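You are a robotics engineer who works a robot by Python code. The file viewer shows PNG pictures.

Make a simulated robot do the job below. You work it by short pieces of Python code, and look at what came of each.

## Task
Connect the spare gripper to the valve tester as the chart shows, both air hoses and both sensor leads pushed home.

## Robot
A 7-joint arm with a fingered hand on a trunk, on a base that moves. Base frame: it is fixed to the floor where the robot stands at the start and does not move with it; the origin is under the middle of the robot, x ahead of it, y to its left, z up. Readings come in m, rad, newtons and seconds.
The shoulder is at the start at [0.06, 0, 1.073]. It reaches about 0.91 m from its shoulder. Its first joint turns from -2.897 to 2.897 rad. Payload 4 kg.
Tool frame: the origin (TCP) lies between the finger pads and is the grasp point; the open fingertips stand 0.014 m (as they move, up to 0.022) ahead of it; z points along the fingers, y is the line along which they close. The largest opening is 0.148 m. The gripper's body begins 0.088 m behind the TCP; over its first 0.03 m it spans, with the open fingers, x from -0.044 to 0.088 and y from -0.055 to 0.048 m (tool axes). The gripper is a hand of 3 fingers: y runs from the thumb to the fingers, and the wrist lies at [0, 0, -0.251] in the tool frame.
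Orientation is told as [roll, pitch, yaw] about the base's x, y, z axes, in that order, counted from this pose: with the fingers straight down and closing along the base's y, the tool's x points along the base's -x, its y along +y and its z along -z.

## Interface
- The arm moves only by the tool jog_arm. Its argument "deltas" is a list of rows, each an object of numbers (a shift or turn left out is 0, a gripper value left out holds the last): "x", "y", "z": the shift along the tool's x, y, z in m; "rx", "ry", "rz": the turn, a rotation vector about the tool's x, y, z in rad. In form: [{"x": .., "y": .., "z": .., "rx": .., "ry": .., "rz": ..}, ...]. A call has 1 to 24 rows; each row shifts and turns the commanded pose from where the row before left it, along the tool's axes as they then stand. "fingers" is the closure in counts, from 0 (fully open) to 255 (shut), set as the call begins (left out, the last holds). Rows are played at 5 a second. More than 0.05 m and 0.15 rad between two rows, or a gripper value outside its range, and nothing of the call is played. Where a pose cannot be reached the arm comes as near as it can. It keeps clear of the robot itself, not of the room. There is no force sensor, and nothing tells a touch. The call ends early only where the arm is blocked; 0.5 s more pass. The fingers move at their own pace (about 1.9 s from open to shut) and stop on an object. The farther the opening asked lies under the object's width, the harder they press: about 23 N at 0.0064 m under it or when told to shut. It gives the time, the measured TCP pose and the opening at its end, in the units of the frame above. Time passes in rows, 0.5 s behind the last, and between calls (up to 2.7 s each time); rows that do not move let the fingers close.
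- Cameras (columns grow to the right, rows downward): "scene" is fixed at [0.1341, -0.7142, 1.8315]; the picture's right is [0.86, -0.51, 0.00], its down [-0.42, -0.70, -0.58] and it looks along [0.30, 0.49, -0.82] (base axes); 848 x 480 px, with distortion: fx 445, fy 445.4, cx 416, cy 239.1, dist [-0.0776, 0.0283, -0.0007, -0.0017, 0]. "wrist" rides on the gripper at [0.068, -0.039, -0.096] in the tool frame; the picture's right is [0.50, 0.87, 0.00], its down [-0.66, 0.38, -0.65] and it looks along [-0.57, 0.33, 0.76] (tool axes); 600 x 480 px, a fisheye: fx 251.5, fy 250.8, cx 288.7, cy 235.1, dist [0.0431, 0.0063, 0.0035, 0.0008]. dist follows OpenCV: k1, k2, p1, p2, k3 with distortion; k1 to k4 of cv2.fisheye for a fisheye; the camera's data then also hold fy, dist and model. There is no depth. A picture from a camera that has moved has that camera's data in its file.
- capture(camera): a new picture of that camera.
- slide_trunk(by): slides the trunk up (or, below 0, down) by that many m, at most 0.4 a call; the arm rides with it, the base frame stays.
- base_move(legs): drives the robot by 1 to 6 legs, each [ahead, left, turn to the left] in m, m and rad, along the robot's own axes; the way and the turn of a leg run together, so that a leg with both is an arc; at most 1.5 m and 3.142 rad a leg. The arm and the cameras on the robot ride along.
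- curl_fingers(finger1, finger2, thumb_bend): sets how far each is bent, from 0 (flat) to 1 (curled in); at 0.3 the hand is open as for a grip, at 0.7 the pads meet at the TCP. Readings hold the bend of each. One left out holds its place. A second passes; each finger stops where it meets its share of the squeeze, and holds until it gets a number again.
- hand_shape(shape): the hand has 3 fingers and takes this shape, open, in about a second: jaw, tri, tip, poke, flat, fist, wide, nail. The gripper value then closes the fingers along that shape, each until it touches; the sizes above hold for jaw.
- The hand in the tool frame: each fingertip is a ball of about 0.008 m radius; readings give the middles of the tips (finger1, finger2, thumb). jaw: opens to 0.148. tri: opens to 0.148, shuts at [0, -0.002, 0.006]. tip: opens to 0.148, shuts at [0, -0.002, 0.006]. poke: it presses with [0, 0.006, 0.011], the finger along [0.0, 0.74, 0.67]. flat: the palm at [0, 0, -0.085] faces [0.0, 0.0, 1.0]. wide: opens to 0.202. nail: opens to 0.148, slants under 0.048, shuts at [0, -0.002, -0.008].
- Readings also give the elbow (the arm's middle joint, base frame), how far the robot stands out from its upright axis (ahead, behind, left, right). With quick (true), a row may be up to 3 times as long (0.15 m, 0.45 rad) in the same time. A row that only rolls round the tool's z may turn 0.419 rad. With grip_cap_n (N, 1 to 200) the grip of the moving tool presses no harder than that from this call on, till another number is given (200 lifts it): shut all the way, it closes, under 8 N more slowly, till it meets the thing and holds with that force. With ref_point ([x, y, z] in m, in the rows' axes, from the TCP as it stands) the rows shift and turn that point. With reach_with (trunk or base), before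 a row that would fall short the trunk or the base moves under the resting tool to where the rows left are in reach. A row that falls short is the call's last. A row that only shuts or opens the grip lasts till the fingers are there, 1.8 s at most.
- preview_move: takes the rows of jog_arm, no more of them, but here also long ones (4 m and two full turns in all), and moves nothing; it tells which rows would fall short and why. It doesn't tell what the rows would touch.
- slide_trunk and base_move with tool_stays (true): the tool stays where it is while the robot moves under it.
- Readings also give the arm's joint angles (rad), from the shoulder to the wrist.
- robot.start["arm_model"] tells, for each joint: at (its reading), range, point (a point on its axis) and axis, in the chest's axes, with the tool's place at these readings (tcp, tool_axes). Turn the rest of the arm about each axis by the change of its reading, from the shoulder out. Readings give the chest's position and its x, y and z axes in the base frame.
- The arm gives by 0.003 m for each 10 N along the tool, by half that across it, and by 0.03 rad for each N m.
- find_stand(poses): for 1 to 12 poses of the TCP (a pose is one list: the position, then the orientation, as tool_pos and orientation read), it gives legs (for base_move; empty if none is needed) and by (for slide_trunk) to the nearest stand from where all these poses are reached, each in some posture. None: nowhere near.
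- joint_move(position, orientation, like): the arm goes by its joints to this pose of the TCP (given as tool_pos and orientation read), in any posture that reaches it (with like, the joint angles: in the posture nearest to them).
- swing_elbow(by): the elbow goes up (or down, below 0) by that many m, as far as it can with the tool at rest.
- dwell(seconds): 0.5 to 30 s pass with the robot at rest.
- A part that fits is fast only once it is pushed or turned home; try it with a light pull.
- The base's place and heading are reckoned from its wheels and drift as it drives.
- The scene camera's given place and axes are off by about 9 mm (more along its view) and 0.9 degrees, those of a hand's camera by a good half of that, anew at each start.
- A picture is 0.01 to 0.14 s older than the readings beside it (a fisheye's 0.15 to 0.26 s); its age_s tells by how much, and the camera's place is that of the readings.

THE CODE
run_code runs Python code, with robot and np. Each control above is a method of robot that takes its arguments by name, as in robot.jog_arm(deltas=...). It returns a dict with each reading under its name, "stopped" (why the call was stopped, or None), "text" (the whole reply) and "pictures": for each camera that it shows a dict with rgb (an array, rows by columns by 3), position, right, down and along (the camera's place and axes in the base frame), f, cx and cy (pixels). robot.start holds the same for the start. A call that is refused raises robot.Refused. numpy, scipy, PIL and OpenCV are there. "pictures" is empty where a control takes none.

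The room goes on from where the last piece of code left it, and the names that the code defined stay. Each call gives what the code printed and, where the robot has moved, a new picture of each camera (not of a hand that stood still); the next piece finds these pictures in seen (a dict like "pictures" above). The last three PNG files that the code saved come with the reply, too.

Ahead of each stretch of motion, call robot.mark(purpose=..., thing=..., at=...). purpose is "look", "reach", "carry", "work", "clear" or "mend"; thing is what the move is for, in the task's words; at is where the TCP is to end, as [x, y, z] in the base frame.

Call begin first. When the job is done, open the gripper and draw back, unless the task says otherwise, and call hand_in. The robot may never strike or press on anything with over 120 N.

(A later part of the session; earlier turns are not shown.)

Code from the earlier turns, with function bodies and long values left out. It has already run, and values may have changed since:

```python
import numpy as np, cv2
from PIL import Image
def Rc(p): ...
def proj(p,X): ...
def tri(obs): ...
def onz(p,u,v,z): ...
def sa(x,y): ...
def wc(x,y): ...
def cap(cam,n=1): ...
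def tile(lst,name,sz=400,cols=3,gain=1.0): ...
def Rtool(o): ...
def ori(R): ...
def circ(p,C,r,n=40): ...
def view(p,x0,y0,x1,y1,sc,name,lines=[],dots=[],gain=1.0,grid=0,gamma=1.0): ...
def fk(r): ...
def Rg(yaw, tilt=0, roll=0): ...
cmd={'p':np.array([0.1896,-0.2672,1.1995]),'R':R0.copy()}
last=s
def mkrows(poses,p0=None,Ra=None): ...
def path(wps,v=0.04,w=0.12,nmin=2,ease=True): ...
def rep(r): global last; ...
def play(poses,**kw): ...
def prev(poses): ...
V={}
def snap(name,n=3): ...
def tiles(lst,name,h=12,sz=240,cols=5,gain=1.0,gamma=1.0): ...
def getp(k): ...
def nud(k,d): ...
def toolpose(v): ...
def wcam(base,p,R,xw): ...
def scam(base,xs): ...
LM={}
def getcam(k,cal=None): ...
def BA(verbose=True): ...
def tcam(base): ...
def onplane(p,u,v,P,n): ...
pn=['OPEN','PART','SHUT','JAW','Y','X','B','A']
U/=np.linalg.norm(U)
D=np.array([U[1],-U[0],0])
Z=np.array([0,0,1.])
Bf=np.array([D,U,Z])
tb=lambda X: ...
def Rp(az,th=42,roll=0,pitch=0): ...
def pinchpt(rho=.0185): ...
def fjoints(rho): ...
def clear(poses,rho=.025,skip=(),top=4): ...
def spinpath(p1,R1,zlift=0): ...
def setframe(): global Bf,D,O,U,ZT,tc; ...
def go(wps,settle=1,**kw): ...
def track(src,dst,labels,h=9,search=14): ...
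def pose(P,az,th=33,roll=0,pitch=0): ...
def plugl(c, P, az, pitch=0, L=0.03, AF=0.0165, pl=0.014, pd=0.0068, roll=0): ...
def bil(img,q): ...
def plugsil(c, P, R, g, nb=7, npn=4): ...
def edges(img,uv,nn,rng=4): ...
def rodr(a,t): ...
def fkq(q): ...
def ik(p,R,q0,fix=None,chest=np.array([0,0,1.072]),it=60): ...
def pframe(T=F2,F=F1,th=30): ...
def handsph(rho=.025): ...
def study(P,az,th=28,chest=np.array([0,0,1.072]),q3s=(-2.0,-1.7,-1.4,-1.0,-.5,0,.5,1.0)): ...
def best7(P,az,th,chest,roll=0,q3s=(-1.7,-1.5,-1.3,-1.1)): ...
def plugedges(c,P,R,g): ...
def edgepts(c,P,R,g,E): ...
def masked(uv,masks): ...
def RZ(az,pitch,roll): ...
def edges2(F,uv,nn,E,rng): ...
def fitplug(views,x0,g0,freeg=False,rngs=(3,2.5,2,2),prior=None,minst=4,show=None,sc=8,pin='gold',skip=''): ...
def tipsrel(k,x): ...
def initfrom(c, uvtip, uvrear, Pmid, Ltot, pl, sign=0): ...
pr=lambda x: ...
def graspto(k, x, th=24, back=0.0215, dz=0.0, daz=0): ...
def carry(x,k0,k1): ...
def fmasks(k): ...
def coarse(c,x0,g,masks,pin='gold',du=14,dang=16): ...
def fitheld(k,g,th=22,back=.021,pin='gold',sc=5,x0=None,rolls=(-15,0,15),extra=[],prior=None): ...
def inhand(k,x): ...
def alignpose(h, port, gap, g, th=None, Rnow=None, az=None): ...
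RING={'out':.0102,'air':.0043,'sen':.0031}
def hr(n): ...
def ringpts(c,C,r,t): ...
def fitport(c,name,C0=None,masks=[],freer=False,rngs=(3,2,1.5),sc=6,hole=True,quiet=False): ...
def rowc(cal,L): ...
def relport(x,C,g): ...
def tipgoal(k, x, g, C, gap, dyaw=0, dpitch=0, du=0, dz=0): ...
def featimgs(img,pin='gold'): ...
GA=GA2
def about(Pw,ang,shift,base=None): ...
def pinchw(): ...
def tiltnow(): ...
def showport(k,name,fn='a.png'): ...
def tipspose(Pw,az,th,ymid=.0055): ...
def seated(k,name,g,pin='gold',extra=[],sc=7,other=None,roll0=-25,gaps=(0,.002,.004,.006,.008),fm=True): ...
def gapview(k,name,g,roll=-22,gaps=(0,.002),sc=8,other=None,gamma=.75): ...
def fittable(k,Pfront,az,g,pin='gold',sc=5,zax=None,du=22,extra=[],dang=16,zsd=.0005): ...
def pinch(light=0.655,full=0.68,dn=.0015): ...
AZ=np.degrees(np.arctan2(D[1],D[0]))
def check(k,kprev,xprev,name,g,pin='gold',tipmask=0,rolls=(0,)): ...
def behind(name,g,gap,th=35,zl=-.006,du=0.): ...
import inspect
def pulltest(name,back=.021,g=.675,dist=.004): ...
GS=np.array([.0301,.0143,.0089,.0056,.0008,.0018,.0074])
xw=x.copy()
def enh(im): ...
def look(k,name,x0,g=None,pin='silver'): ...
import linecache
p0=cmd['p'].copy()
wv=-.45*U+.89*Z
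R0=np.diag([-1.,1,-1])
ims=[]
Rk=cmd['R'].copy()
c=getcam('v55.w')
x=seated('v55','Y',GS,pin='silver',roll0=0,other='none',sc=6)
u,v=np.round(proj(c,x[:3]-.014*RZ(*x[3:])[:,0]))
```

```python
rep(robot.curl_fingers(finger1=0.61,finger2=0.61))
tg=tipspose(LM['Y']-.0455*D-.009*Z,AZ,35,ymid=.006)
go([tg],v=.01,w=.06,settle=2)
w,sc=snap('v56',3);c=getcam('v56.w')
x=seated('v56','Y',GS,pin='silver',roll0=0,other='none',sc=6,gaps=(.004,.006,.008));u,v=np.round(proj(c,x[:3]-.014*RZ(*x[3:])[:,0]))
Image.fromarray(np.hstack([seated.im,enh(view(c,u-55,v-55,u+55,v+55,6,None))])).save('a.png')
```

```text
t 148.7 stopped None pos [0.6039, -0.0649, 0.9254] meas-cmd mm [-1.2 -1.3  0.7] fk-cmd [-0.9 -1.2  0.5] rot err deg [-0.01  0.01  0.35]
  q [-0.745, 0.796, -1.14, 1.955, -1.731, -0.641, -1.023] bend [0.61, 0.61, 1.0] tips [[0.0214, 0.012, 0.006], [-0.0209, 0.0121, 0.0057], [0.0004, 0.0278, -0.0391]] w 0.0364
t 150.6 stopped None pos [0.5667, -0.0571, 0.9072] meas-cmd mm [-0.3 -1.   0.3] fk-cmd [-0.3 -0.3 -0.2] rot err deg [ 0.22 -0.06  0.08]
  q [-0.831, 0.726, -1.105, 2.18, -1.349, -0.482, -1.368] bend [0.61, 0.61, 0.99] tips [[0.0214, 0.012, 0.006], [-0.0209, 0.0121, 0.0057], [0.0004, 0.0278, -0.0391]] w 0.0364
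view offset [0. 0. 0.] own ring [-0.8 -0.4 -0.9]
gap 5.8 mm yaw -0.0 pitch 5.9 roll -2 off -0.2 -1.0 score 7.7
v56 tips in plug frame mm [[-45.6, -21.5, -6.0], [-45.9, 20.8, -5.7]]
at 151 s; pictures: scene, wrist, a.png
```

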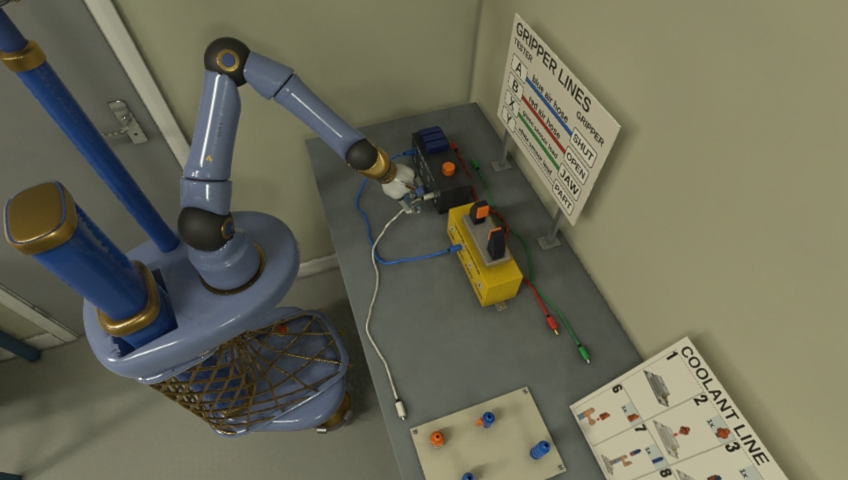

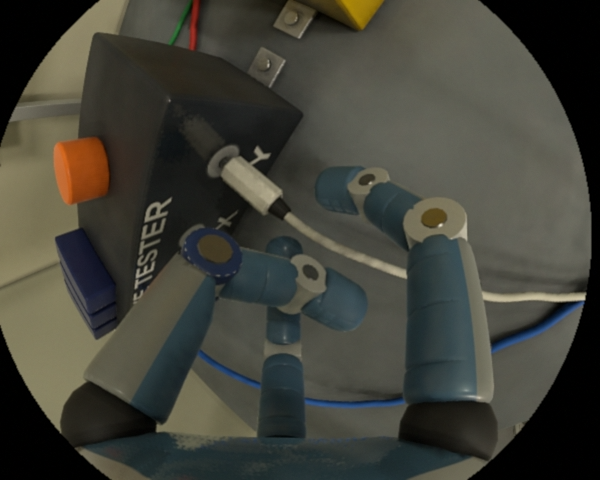

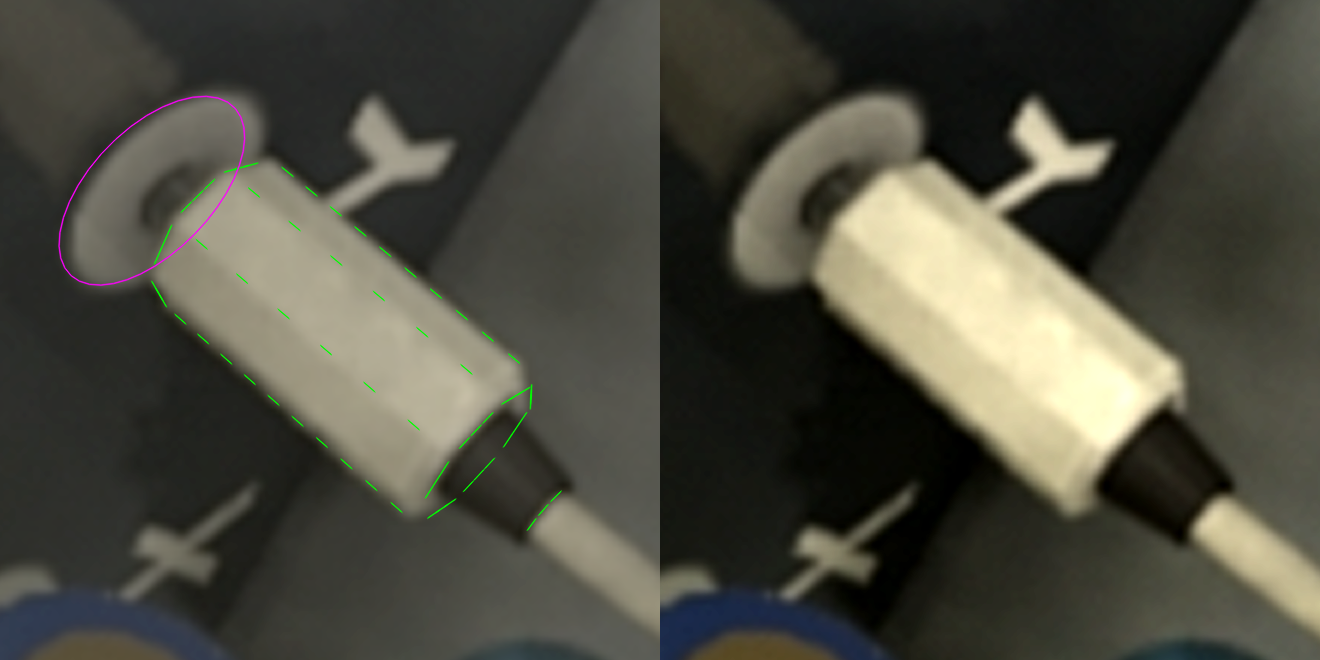

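```python
rep(robot.curl_fingers(finger1=0.686,finger2=0.686))
go([tipspose(LM['Y']-.041*D-.002*Z,AZ,35,ymid=.006)],v=.004,settle=2)
def sv(k,name,g,pin='silver',roll0=0,other='none',gaps=(0,.002,.004,.006),sc=6):
    snap(k,3);c=getcam(k+'.w');RING['out']=.0099 if name in pn[:4] else .0102
    x=seated(k,name,g,pin=pin,roll0=roll0,other=other,sc=sc,gaps=gaps);u,v=np.round(proj(c,x[:3]-.014*RZ(*x[3:])[:,0]))
    Image.fromarray(np.hstack([seated.im,enh(view(c,u-55,v-55,u+55,v+55,sc,None))])).save('a.png');return x
x=sv('v57','Y',GS)
```

```text
t 151.5 stopped None pos [0.5668, -0.0571, 0.9073] meas-cmd mm [-0.2 -1.   0.4] fk-cmd [-0.3 -0.3 -0.2] rot err deg [ 0.22 -0.06  0.08]
  q [-0.831, 0.726, -1.105, 2.18, -1.349, -0.482, -1.367] bend [0.68, 0.68, 1.0] tips [[0.0108, 0.0057, 0.0061], [-0.0094, 0.0058, 0.0058], [0.0004, 0.0278, -0.0391]] w 0.0357
t 153.1 stopped None pos [0.5708, -0.0582, 0.9137] meas-cmd mm [-0.6 -1.1 -0.2] fk-cmd [-1.4 -0.3 -0.4] rot err deg [ 0.28 -0.07  0.08]
  q [-0.827, 0.71, -1.108, 2.164, -1.405, -0.476, -1.323] bend [0.69, 0.68, 1.0] tips [[0.0094, 0.0053, 0.0052], [-0.0094, 0.0058, 0.0058], [-0.0004, 0.0281, -0.0411]] w 0.0374
view offset [0. 0. 0.] own ring [-1.  -0.  -0.7]
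gap 7.1 mm yaw 1.4 pitch -2.7 roll -3 off -0.1 -0.2 score 8.9
v57 tips in plug frame mm [[-34.5, -8.6, -3.1], [-34.1, 10.2, -3.8]]
at 153 s; pictures: scene, wrist, a.png
```

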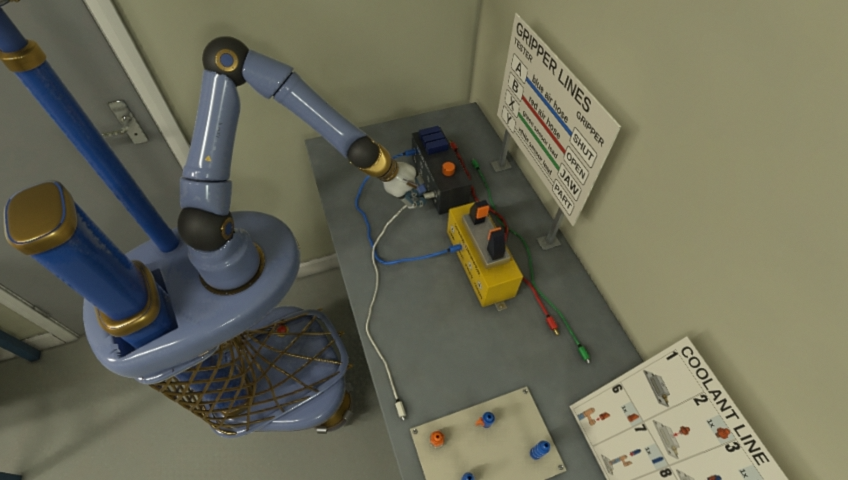

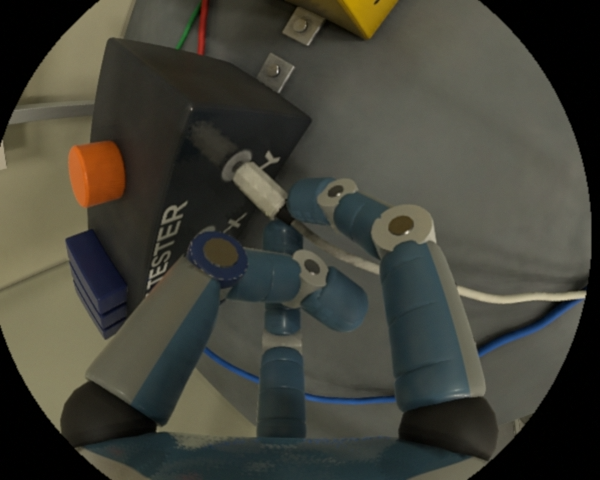

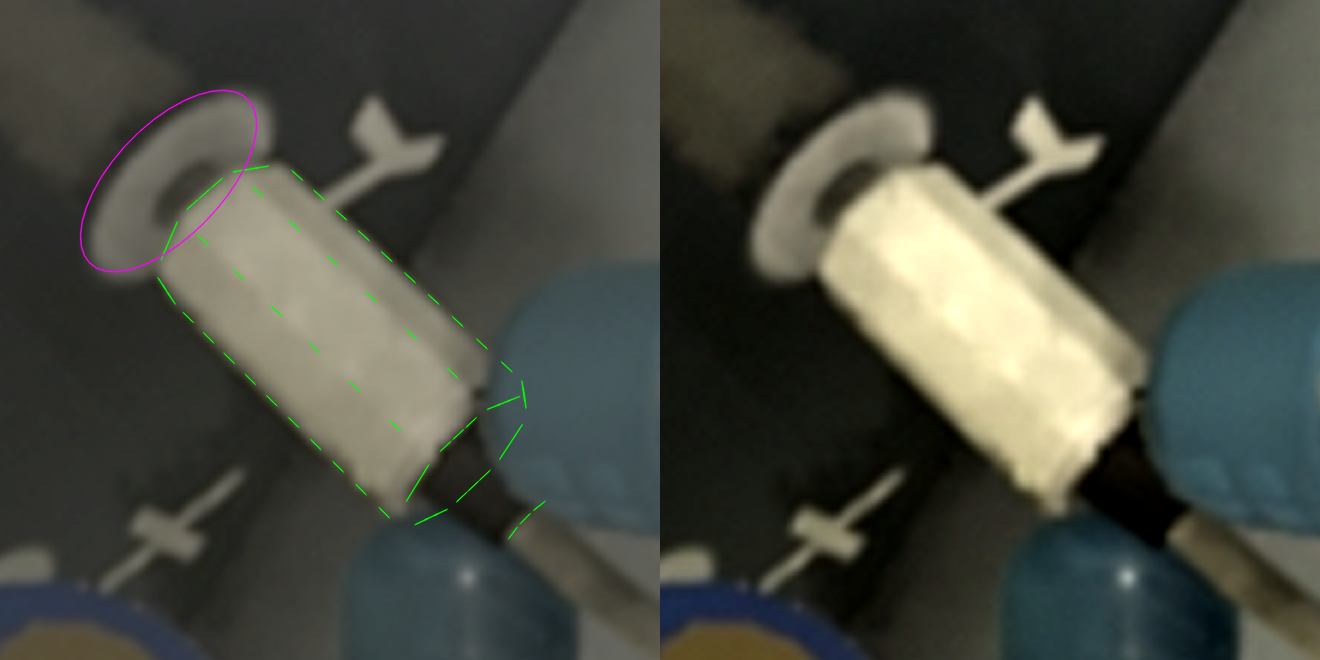

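```python
go([tipspose(LM['Y']-.0295*D-.0008*Z,AZ,35,ymid=.006)],v=.004,settle=2)
x=sv('v58','Y',GS)
```

```text
t 155.0 stopped None pos [0.5828, -0.0615, 0.9162] meas-cmd mm [ 0.2 -1.8  1.1] fk-cmd [ 0.6 -0.5  0.4] rot err deg [ 0.04 -0.08  0.02]
  q [-0.798, 0.726, -1.094, 2.117, -1.447, -0.482, -1.274] bend [0.65, 0.66, 1.0] tips [[0.0127, 0.0107, 0.007], [-0.0124, 0.0097, 0.0071], [0.0001, 0.0283, -0.0389]] w 0.0354
view offset [0. 0. 0.] own ring [-2.3 -0.3 -1.4]
gap 7.5 mm yaw -0.4 pitch 8.7 roll -2 off -0.1 -0.6 score 8.4
v58 tips in plug frame mm [[-24.9, -13.3, 1.9], [-24.2, 11.8, 2.4]]
at 155 s; pictures: scene, wrist, a.png
```

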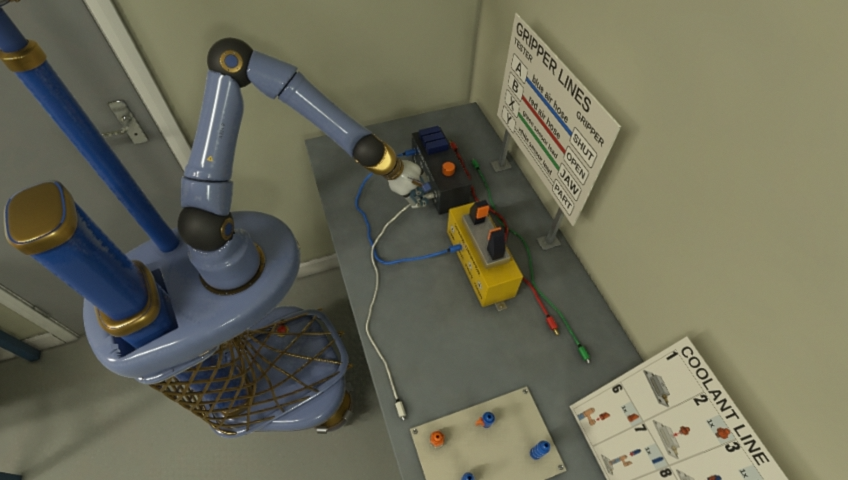

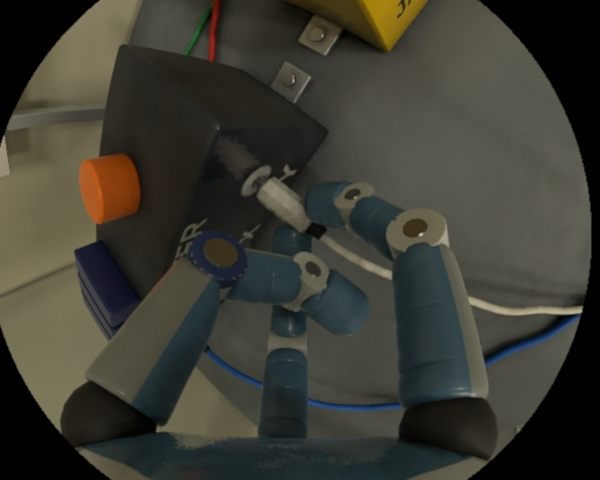

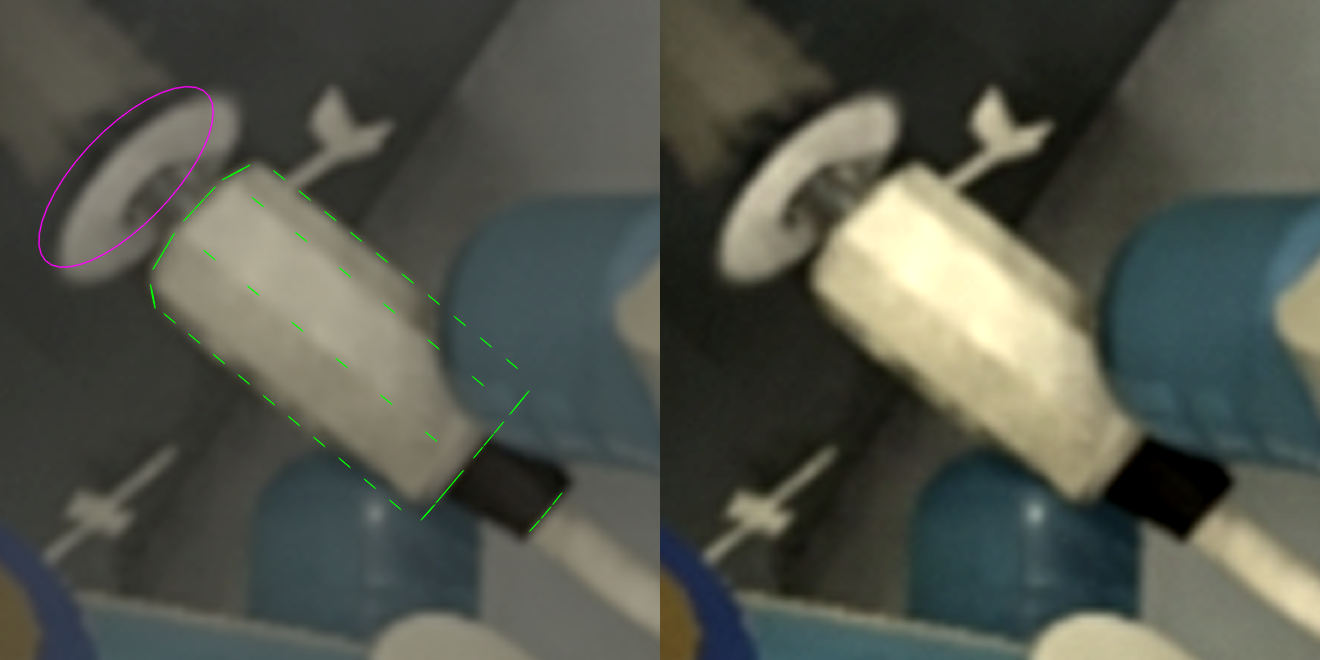

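```python
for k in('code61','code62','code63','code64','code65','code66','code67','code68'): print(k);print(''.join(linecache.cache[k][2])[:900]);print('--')
ims=[]
for k in('v28','v29','v30','v31','v43','v44','v57','v58'):
    c=getcam(k+'.w');ims.append(view(c,235,160,345,270,4,None,gamma=.75))
Image.fromarray(np.vstack([np.hstack(ims[:4]),np.hstack(ims[4:])])).save('a.png')
for k in('v28','v29','v30','v31','v43','v44','v57','v58'):
    pf,Rf=fk(V[k]['r']);print(k,(Bf@(pf-V[k]['cp'])*1e3).round(1))
```

```text
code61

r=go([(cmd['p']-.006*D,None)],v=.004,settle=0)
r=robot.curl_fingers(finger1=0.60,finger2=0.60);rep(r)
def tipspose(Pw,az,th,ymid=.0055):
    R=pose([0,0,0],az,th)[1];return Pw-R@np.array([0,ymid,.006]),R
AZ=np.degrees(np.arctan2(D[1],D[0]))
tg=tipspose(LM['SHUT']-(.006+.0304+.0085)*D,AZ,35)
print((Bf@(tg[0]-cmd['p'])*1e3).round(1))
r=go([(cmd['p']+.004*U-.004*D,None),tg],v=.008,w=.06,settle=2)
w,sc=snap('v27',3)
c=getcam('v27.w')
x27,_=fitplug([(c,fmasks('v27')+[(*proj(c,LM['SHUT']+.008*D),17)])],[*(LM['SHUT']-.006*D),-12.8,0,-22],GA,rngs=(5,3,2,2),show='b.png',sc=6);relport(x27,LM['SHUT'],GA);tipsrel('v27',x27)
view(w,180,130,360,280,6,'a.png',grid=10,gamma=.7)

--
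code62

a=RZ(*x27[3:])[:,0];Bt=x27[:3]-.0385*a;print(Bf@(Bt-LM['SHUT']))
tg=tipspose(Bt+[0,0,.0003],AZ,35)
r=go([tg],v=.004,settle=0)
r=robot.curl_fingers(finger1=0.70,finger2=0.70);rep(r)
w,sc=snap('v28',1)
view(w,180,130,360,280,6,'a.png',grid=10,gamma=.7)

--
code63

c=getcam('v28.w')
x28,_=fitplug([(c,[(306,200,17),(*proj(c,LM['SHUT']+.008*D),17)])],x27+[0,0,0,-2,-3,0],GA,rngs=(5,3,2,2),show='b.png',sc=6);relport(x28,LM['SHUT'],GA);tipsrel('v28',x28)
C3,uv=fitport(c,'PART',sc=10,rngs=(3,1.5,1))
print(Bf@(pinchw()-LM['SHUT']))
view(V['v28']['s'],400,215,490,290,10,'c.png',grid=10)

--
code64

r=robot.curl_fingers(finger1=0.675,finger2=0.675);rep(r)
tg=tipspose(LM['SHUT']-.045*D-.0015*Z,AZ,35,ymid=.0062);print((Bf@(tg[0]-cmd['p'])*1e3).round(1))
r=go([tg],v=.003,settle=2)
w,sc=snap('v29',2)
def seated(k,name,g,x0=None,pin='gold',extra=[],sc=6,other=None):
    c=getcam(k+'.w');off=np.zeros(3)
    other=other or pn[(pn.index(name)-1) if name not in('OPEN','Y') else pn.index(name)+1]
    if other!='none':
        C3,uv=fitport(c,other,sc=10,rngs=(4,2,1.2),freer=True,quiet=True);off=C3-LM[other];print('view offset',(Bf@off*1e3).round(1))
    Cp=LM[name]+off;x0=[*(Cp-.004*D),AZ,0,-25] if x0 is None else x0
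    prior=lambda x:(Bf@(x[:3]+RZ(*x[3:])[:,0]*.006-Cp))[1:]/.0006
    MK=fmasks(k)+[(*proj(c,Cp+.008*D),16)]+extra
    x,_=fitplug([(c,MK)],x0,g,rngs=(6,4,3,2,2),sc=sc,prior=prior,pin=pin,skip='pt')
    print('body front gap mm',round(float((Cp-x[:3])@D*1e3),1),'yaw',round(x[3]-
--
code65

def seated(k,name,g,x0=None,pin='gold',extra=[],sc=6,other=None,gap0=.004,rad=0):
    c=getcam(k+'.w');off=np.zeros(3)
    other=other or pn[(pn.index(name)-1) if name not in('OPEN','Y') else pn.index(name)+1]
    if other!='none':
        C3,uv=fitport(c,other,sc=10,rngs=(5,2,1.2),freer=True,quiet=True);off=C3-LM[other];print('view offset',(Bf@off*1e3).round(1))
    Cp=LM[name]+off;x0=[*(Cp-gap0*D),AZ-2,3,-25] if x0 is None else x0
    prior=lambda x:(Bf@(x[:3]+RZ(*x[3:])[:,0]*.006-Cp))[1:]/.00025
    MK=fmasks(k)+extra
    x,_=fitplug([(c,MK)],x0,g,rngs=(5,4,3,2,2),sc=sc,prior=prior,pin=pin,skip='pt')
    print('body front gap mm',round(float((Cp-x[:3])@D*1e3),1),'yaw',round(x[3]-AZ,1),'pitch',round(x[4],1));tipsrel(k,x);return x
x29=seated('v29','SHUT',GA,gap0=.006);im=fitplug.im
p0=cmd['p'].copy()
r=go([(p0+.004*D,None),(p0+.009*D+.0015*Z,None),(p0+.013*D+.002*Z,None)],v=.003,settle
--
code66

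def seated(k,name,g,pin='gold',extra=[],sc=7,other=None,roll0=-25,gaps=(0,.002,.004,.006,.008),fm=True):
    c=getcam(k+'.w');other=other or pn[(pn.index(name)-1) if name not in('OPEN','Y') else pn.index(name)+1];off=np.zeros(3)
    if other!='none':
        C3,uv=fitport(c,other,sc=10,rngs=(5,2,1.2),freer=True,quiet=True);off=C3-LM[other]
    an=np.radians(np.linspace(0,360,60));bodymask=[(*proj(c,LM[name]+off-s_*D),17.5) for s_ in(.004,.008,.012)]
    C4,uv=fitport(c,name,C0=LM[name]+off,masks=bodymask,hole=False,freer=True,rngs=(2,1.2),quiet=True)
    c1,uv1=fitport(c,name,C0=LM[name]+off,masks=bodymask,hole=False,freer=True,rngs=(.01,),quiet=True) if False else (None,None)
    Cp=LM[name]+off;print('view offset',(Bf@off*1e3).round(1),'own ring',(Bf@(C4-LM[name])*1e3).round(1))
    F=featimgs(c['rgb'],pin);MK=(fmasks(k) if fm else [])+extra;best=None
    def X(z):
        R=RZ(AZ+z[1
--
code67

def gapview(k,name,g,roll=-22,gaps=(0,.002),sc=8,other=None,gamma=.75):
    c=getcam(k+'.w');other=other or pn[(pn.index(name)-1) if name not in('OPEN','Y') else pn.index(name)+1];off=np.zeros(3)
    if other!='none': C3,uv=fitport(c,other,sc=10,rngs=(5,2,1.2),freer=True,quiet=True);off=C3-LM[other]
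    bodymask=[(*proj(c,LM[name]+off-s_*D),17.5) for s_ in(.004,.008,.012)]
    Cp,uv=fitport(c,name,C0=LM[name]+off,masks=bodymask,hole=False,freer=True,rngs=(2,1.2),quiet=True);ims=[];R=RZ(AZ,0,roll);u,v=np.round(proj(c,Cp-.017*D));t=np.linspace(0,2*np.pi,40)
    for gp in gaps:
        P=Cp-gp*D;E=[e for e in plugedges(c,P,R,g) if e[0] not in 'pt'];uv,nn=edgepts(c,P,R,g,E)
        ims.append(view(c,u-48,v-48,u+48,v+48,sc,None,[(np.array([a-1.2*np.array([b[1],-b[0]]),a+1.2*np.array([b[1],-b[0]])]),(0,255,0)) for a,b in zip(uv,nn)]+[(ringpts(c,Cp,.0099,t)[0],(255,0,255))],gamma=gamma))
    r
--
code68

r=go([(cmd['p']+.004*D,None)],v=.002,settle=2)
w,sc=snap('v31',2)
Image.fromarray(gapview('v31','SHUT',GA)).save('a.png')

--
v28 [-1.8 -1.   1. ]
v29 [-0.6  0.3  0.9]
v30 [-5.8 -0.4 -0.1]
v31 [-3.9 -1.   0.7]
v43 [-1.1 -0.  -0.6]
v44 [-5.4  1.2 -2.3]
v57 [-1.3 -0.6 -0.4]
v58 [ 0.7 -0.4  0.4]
at 155 s; pictures: a.png
```

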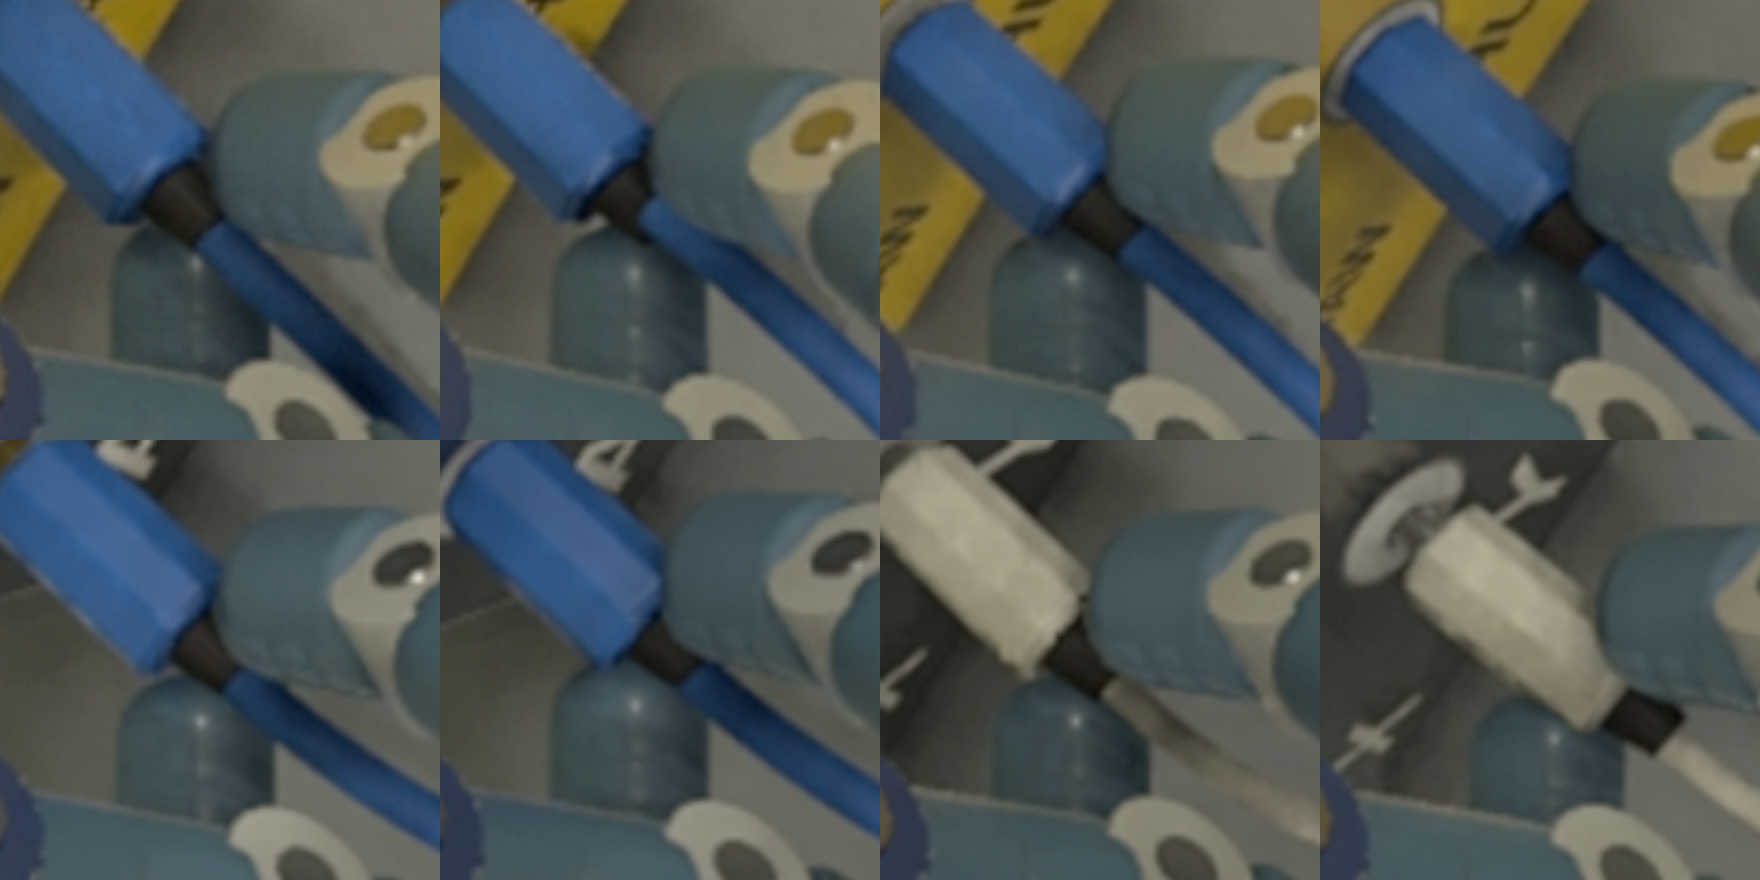

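```python
for th_ in(50,55,60):
    tg=tipspose(LM['Y']-.047*D-.008*Z,AZ,th_,ymid=.005);tg2=tipspose(LM['Y']-.028*D-.003*Z,AZ,th_,ymid=.005)
    ps=path([tg,tg2],v=.01,w=.07);clear(ps,rho=.011,top=5)
    q=np.array(last['joint angles'])
    for p,R in ps: q,pt=ik(p,R,q)
    print(th_,q.round(2),pt[3].round(2),pt[5].round(2))
    T=np.array(last['fingertips'][2]);print('thumb tip rel port',(Bf@(tg2[0]+tg2[1]@T-LM['Y'])*1e3).round(1))
tg=tipspose(LM['Y']-.047*D-.008*Z,AZ,55,ymid=.005);tg2=tipspose(LM['Y']-.028*D-.003*Z,AZ,55,ymid=.005)
r=prev(path([tg,tg2],v=.01,w=.07))
```

```text
clear [('tester', (0.0197, 'f22', 7)), ('table', (0.0381, 'f22', 4)), ('button', (0.0542, 'th0', 0)), ('yellow', (0.0697, 'f11', 7)), ('jaws', (0.089, 'cam', 0))]
50 [-0.94  0.93 -1.2   2.31 -0.67 -0.69 -1.82] [0.25 0.2  1.26] [ 0.39 -0.02  1.07]
thumb tip rel port [-77.4  -0.1   8. ]
clear [('tester', (0.0196, 'f22', 8)), ('table', (0.0379, 'f21', 5)), ('button', (0.0537, 'th0', 0)), ('yellow', (0.0698, 'f11', 8)), ('jaws', (0.0887, 'cam', 0))]
55 [-0.98  1.02 -1.21  2.35 -0.49 -0.8  -1.89] [0.25 0.22 1.24] [ 0.38 -0.01  1.06]
thumb tip rel port [-78.1  -0.1   3.7]
clear [('tester', (0.0196, 'f12', 10)), ('table', (0.0358, 'f21', 7)), ('button', (0.0528, 'th0', 0)), ('yellow', (0.0699, 'f11', 10)), ('jaws', (0.0878, 'cam', 0))]
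60 [-1.    1.11 -1.21  2.39 -0.33 -0.89 -1.92] [0.25 0.24 1.21] [ 0.37 -0.01  1.04]
thumb tip rel port [-78.5  -0.1  -0.7]
every row is in reach
fingertips at the last pose, as now bent (base frame): [[0.576, -0.069, 0.9], [0.581, -0.051, 0.9], [0.532, -0.049, 0.913]]
at 155 s; pictures: scene, wrist
```

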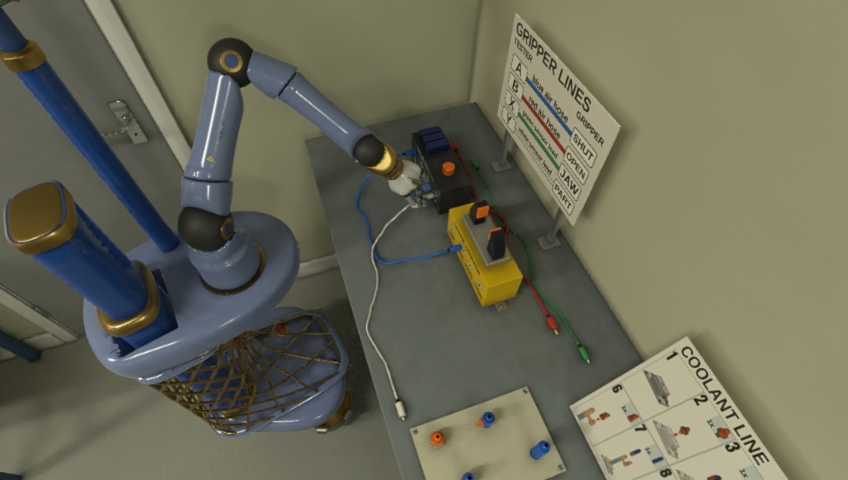

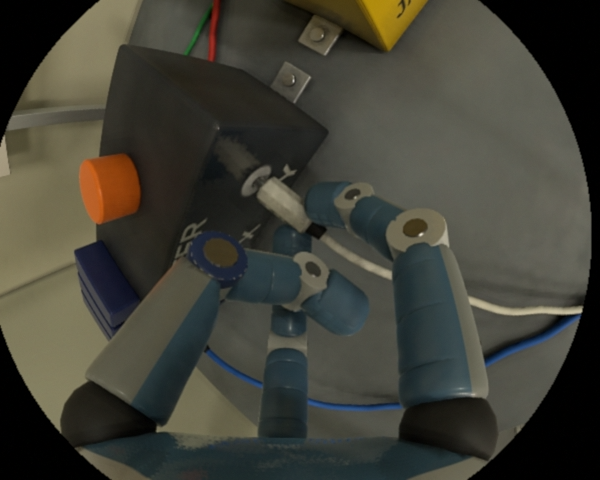

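```python
robot.mark(purpose='mend',thing='take the white plug in port Y by its shoulder again',at=list(map(float,tipspose(LM['Y']-.041*D-.003*Z,AZ,50,ymid=.005)[0])))
rep(robot.curl_fingers(finger1=0.62,finger2=0.62))
go([tipspose(LM['Y']-.047*D-.010*Z,AZ,50,ymid=.005)],v=.01,w=.08,settle=0)
rep(robot.curl_fingers(finger1=0.698,finger2=0.698))
go([tipspose(LM['Y']-.043*D-.004*Z,AZ,50,ymid=.005)],v=.004,settle=2)
x=sv('v59','Y',GS,gaps=(.004,.006,.008))
```

```text
t 156.4 stopped None pos [0.5831, -0.0602, 0.9155] meas-cmd mm [ 0.5 -0.5  0.4] fk-cmd [ 0.3 -0.4  0.4] rot err deg [ 0.19  0.07 -0.03]
  q [-0.798, 0.726, -1.094, 2.117, -1.447, -0.482, -1.274] bend [0.62, 0.62, 1.0] tips [[0.0187, 0.0121, 0.0065], [-0.0193, 0.0122, 0.0056], [0.0008, 0.0279, -0.0383]] w 0.0363
t 158.0 stopped None pos [0.5639, -0.054, 0.906] meas-cmd mm [1.1 1.2 0.7] fk-cmd [-0.2  0.5  0.4] rot err deg [-0.15  0.13  0.02]
  q [-0.988, 0.958, -1.223, 2.368, -0.632, -0.737, -1.829] bend [0.62, 0.62, 1.0] tips [[0.0201, 0.0118, 0.0063], [-0.0193, 0.0122, 0.0056], [0.0008, 0.0279, -0.0383]] w 0.0364
t 159.2 stopped None pos [0.5638, -0.0544, 0.9058] meas-cmd mm [1.  0.8 0.5] fk-cmd [-0.4 -0.4 -0. ] rot err deg [-0.15  0.13  0.02]
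  q [-0.986, 0.958, -1.222, 2.368, -0.632, -0.737, -1.829] bend [0.7, 0.68, 1.0] tips [[0.0076, 0.0059, 0.0044], [-0.0101, 0.0051, 0.0053], [0.0, 0.028, -0.0391]] w 0.0368
t 160.6 stopped None pos [0.5678, -0.0574, 0.9103] meas-cmd mm [ 1.1 -1.4 -1. ] fk-cmd [-0.4 -0.2 -0.4] rot err deg [-0.15  0.13  0.02]
  q [-0.983, 0.942, -1.229, 2.356, -0.653, -0.724, -1.824] bend [0.69, 0.67, 1.0] tips [[0.0096, 0.0033, 0.0048], [-0.0111, 0.0051, 0.0073], [-0.0008, 0.0282, -0.0395]] w 0.0361
view offset [0. 0. 0.] own ring [-1.1  0.8 -0.7]
gap 9.3 mm yaw 2.5 pitch -6.3 roll 0 off 0.1 0.2 score 7.4
v59 tips in plug frame mm [[-33.3, -8.0, -7.5], [-31.3, 12.6, -10.3]]
at 161 s; pictures: scene, wrist, a.png
```

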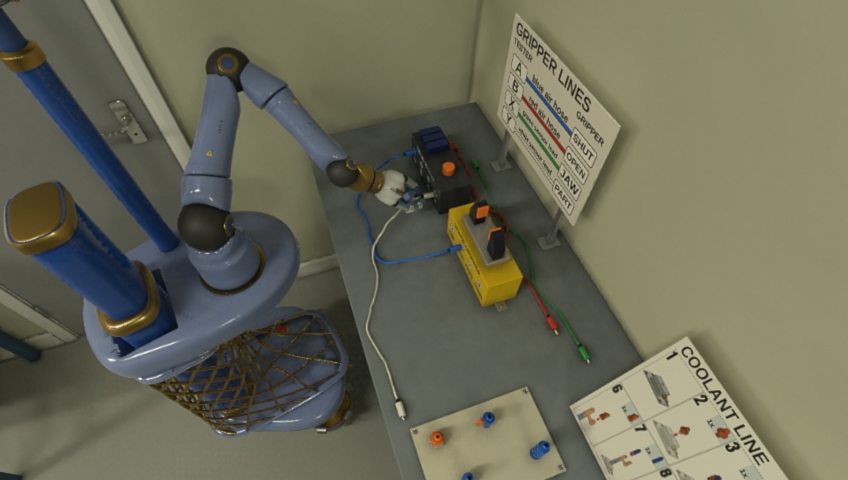

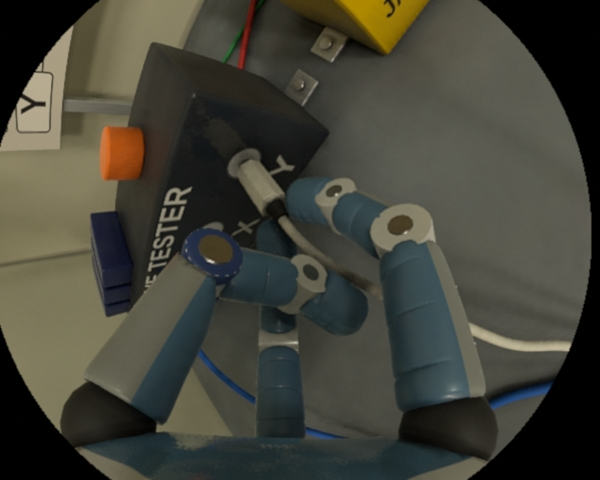

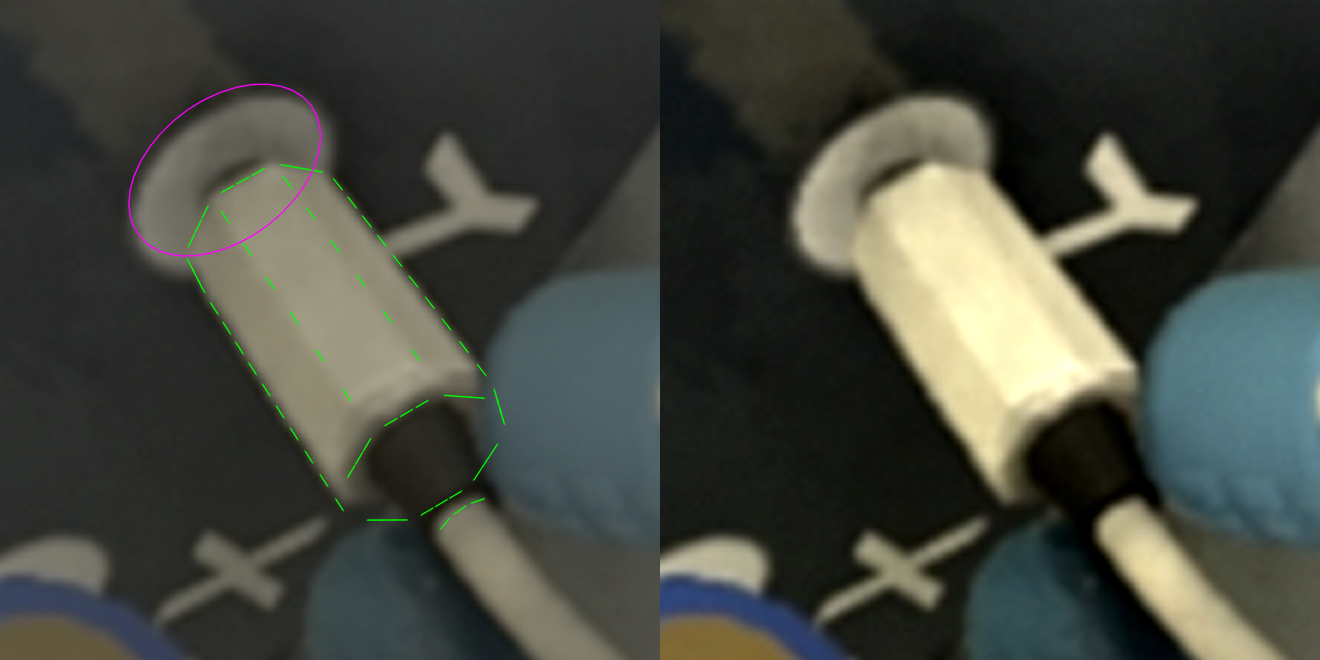

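```python
ims=[]
for k in('v47','v56','v59'):
    c=getcam(k+'.w');u,v={'v47':(292,208),'v56':(255,186),'v59':(262,186)}[k];ims.append(enh(view(c,u-45,v-45,u+45,v+45,7,None,gamma=.6)))
Image.fromarray(np.hstack(ims)).save('a.png')
```

```text
at 161 s; pictures: a.png
```

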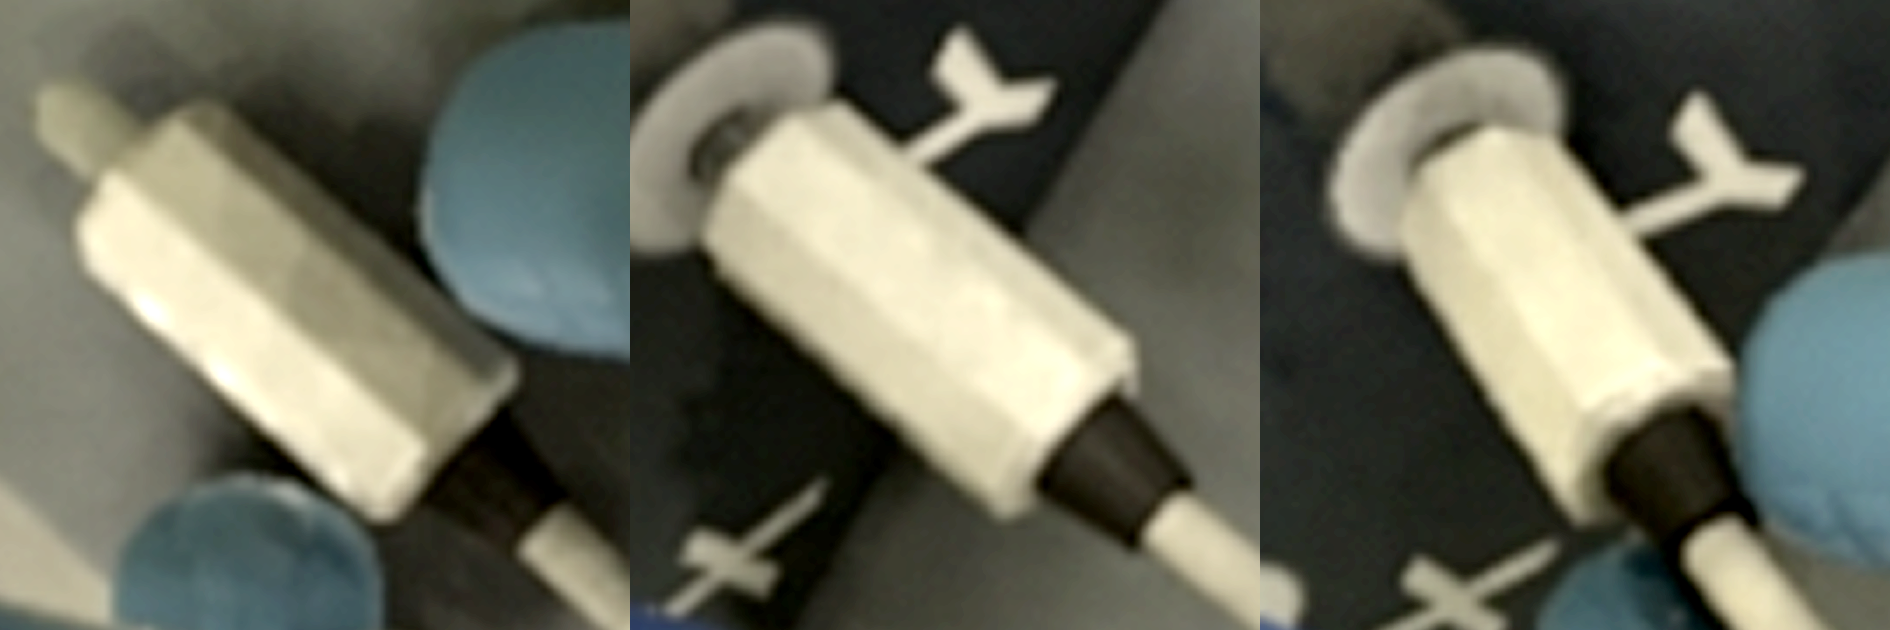

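```python
if 'plugedges0' not in globals(): plugedges0,edgepts0=plugedges,edgepts
BT={'rb':.0048,'re':.0033,'rc':.0023}
def plugedges(c,P,R,g):
    E=plugedges0(c,P,R,g);o=(np.array(c['position'])-P)@R;L=g[0];w=o[1:]/np.linalg.norm(o[1:]);out=[]
    for e in E:
        if e[0]=='b': continue
        if e[0]=='r' and e[1]==0:
            am=np.radians(45+45*e[2]);cs=np.cos(am)*w[0]+np.sin(am)*w[1]
            if cs<-.1: continue
            if o[0]<-L-.01: continue
        out.append(e)
    if o[0]<-L: out+=[('k',0,a) for a in np.linspace(-1.2,1.2,7)]
    out+=[('k',1,sg,t) for sg in(1,-1) for t in(.3,.5,.7)]+[('k',2,a) for a in(-.7,0,.7)]
    return out
def edgepts(c,P,R,g,E):
    i0=[i for i,e in enumerate(E) if e[0]!='k'];i1=[i for i,e in enumerate(E) if e[0]=='k'];uv=np.zeros((len(E),2));nn=uv.copy()
    if i0:
        a,b=edgepts0(c,P,R,g,[E[i] for i in i0]*(2 if len(i0)==1 else 1));uv[i0],nn[i0]=a[:len(i0)],b[:len(i0)]
    if i1:
        L,bl=g[0],g[6];o=(np.array(c['position'])-P)@R;ex=np.array([1.,0,0]);w=np.array([0,o[1],o[2]]);dw=np.linalg.norm(w);w/=dw;n=np.cross(ex,w);X=[];T=[]
        air=g[2]>.012;rb,re,rc=(BTA if air else BT).values()
        sl=(rb-re)/bl;r_at=rb+sl*(o[0]+L);a0=np.arccos(np.clip(r_at/dw,-1,1))
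        for i in i1:
            e=E[i]
            if e[1]==0: X.append(-ex*L+rb*(np.cos(e[2])*w+np.sin(e[2])*n));T.append(-np.sin(e[2])*w+np.cos(e[2])*n)
            elif e[1]==1: dd=np.cos(a0)*w+e[2]*np.sin(a0)*n;X.append(-ex*(L+bl*e[3])+(rb+(re-rb)*e[3])*dd);T.append(-ex*bl+(re-rb)*dd)
            else: rr=rc if o[0]<-L-bl else re;X.append(-ex*(L+bl)+rr*(np.cos(e[2])*w+np.sin(e[2])*n));T.append(-np.sin(e[2])*w+np.cos(e[2])*n)
        X=P+np.array(X)@R.T;T=np.array(T)@R.T;T/=np.linalg.norm(T,axis=1)[:,None]
        a=np.atleast_2d(proj(c,X));t=np.atleast_2d(proj(c,X+1e-4*T))-a;t/=np.linalg.norm(t,axis=1)[:,None]+1e-12;uv[i1]=a;nn[i1]=np.stack([-t[:,1],t[:,0]],1)
    return uv,nn
BTA={'rb':.0050,'re':.0036,'rc':.0032}
src=inspect.getsource(seated).replace("Cp=LM[name]+off;print","Cp=C4 if other=='none' else LM[name]+off;print").replace("for y0,p0 in((0,0),(-3,5))","for y0,p0 in((0,0),(-1,6),(1,-6))").replace("2 if e[0] in 'fb' else 1","1.5 if e[0] in 'fk' else 1").replace("z[4:]/.5","z[4:]/.35").replace("rngs=(2,1.2)","rngs=(4,2,1.2)")
seated_src=src;exec(src)
ims=[]
c=getcam('v49.w');x_,g_=fitplug([(c,fmasks('v49'))],xw,GS,pin='silver',sc=5);ims.append(fitplug.im[25:575,25:575]);tipsrel('v49',x_)
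for k in('v56','v57','v58','v59'):
    x=seated(k,'Y',GS,pin='silver',roll0=0,other='none',gaps=(.005,.007),sc=5);ims.append(seated.im)
x=seated('v44','A',GA,roll0=-2,gaps=(0,.002),sc=5);ims.append(seated.im)
Image.fromarray(np.vstack([np.hstack(ims[:3]),np.hstack(ims[3:])])).save('a.png')
```

```text
fit [  0.5671  -0.0573   0.9092 -12.2217   0.8123  -2.1528] sd [0.1  0.17 0.31 0.63 0.97 1.22] med res 0.18 n [55]
v49 tips in plug frame mm [[-19.8, -12.8, 3.6], [-21.6, 12.5, 3.3]]
view offset [0. 0. 0.] own ring [-0.8 -0.5 -0.9]
gap 5.4 mm yaw 1.2 pitch 3.4 roll -3 off 0.1 -0.2 score 9.3
v56 tips in plug frame mm [[-45.4, -20.3, -8.3], [-44.7, 22.0, -8.1]]
view offset [0. 0. 0.] own ring [-1.1  0.  -0.7]
gap 6.0 mm yaw 2.0 pitch -4.6 roll -3 off 0.0 -0.0 score 8.9
v57 tips in plug frame mm [[-34.6, -8.3, -3.9], [-34.0, 10.5, -4.6]]
view offset [0. 0. 0.] own ring [-2.   0.6 -0.7]
gap 5.4 mm yaw 0.8 pitch 8.2 roll -2 off -0.2 -0.8 score 8.8
v58 tips in plug frame mm [[-25.2, -13.1, 2.2], [-23.9, 12.0, 2.6]]
view offset [0. 0. 0.] own ring [-1.1  0.8 -0.7]
gap 7.0 mm yaw 4.1 pitch -7.3 roll 2 off 0.3 -0.0 score 7.7
v59 tips in plug frame mm [[-34.8, -7.7, -7.3], [-32.2, 12.8, -10.0]]
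view offset [-0.1 -0.2 -0.1] own ring [ 0.3 -1.  -0.3]
gap -0.4 mm yaw 1.9 pitch -1.8 roll -0 off -0.0 -1.4 score 8.8
v44 tips in plug frame mm [[-33.9, -9.4, -2.2], [-32.7, 12.9, -2.1]]
at 161 s; pictures: a.png
```

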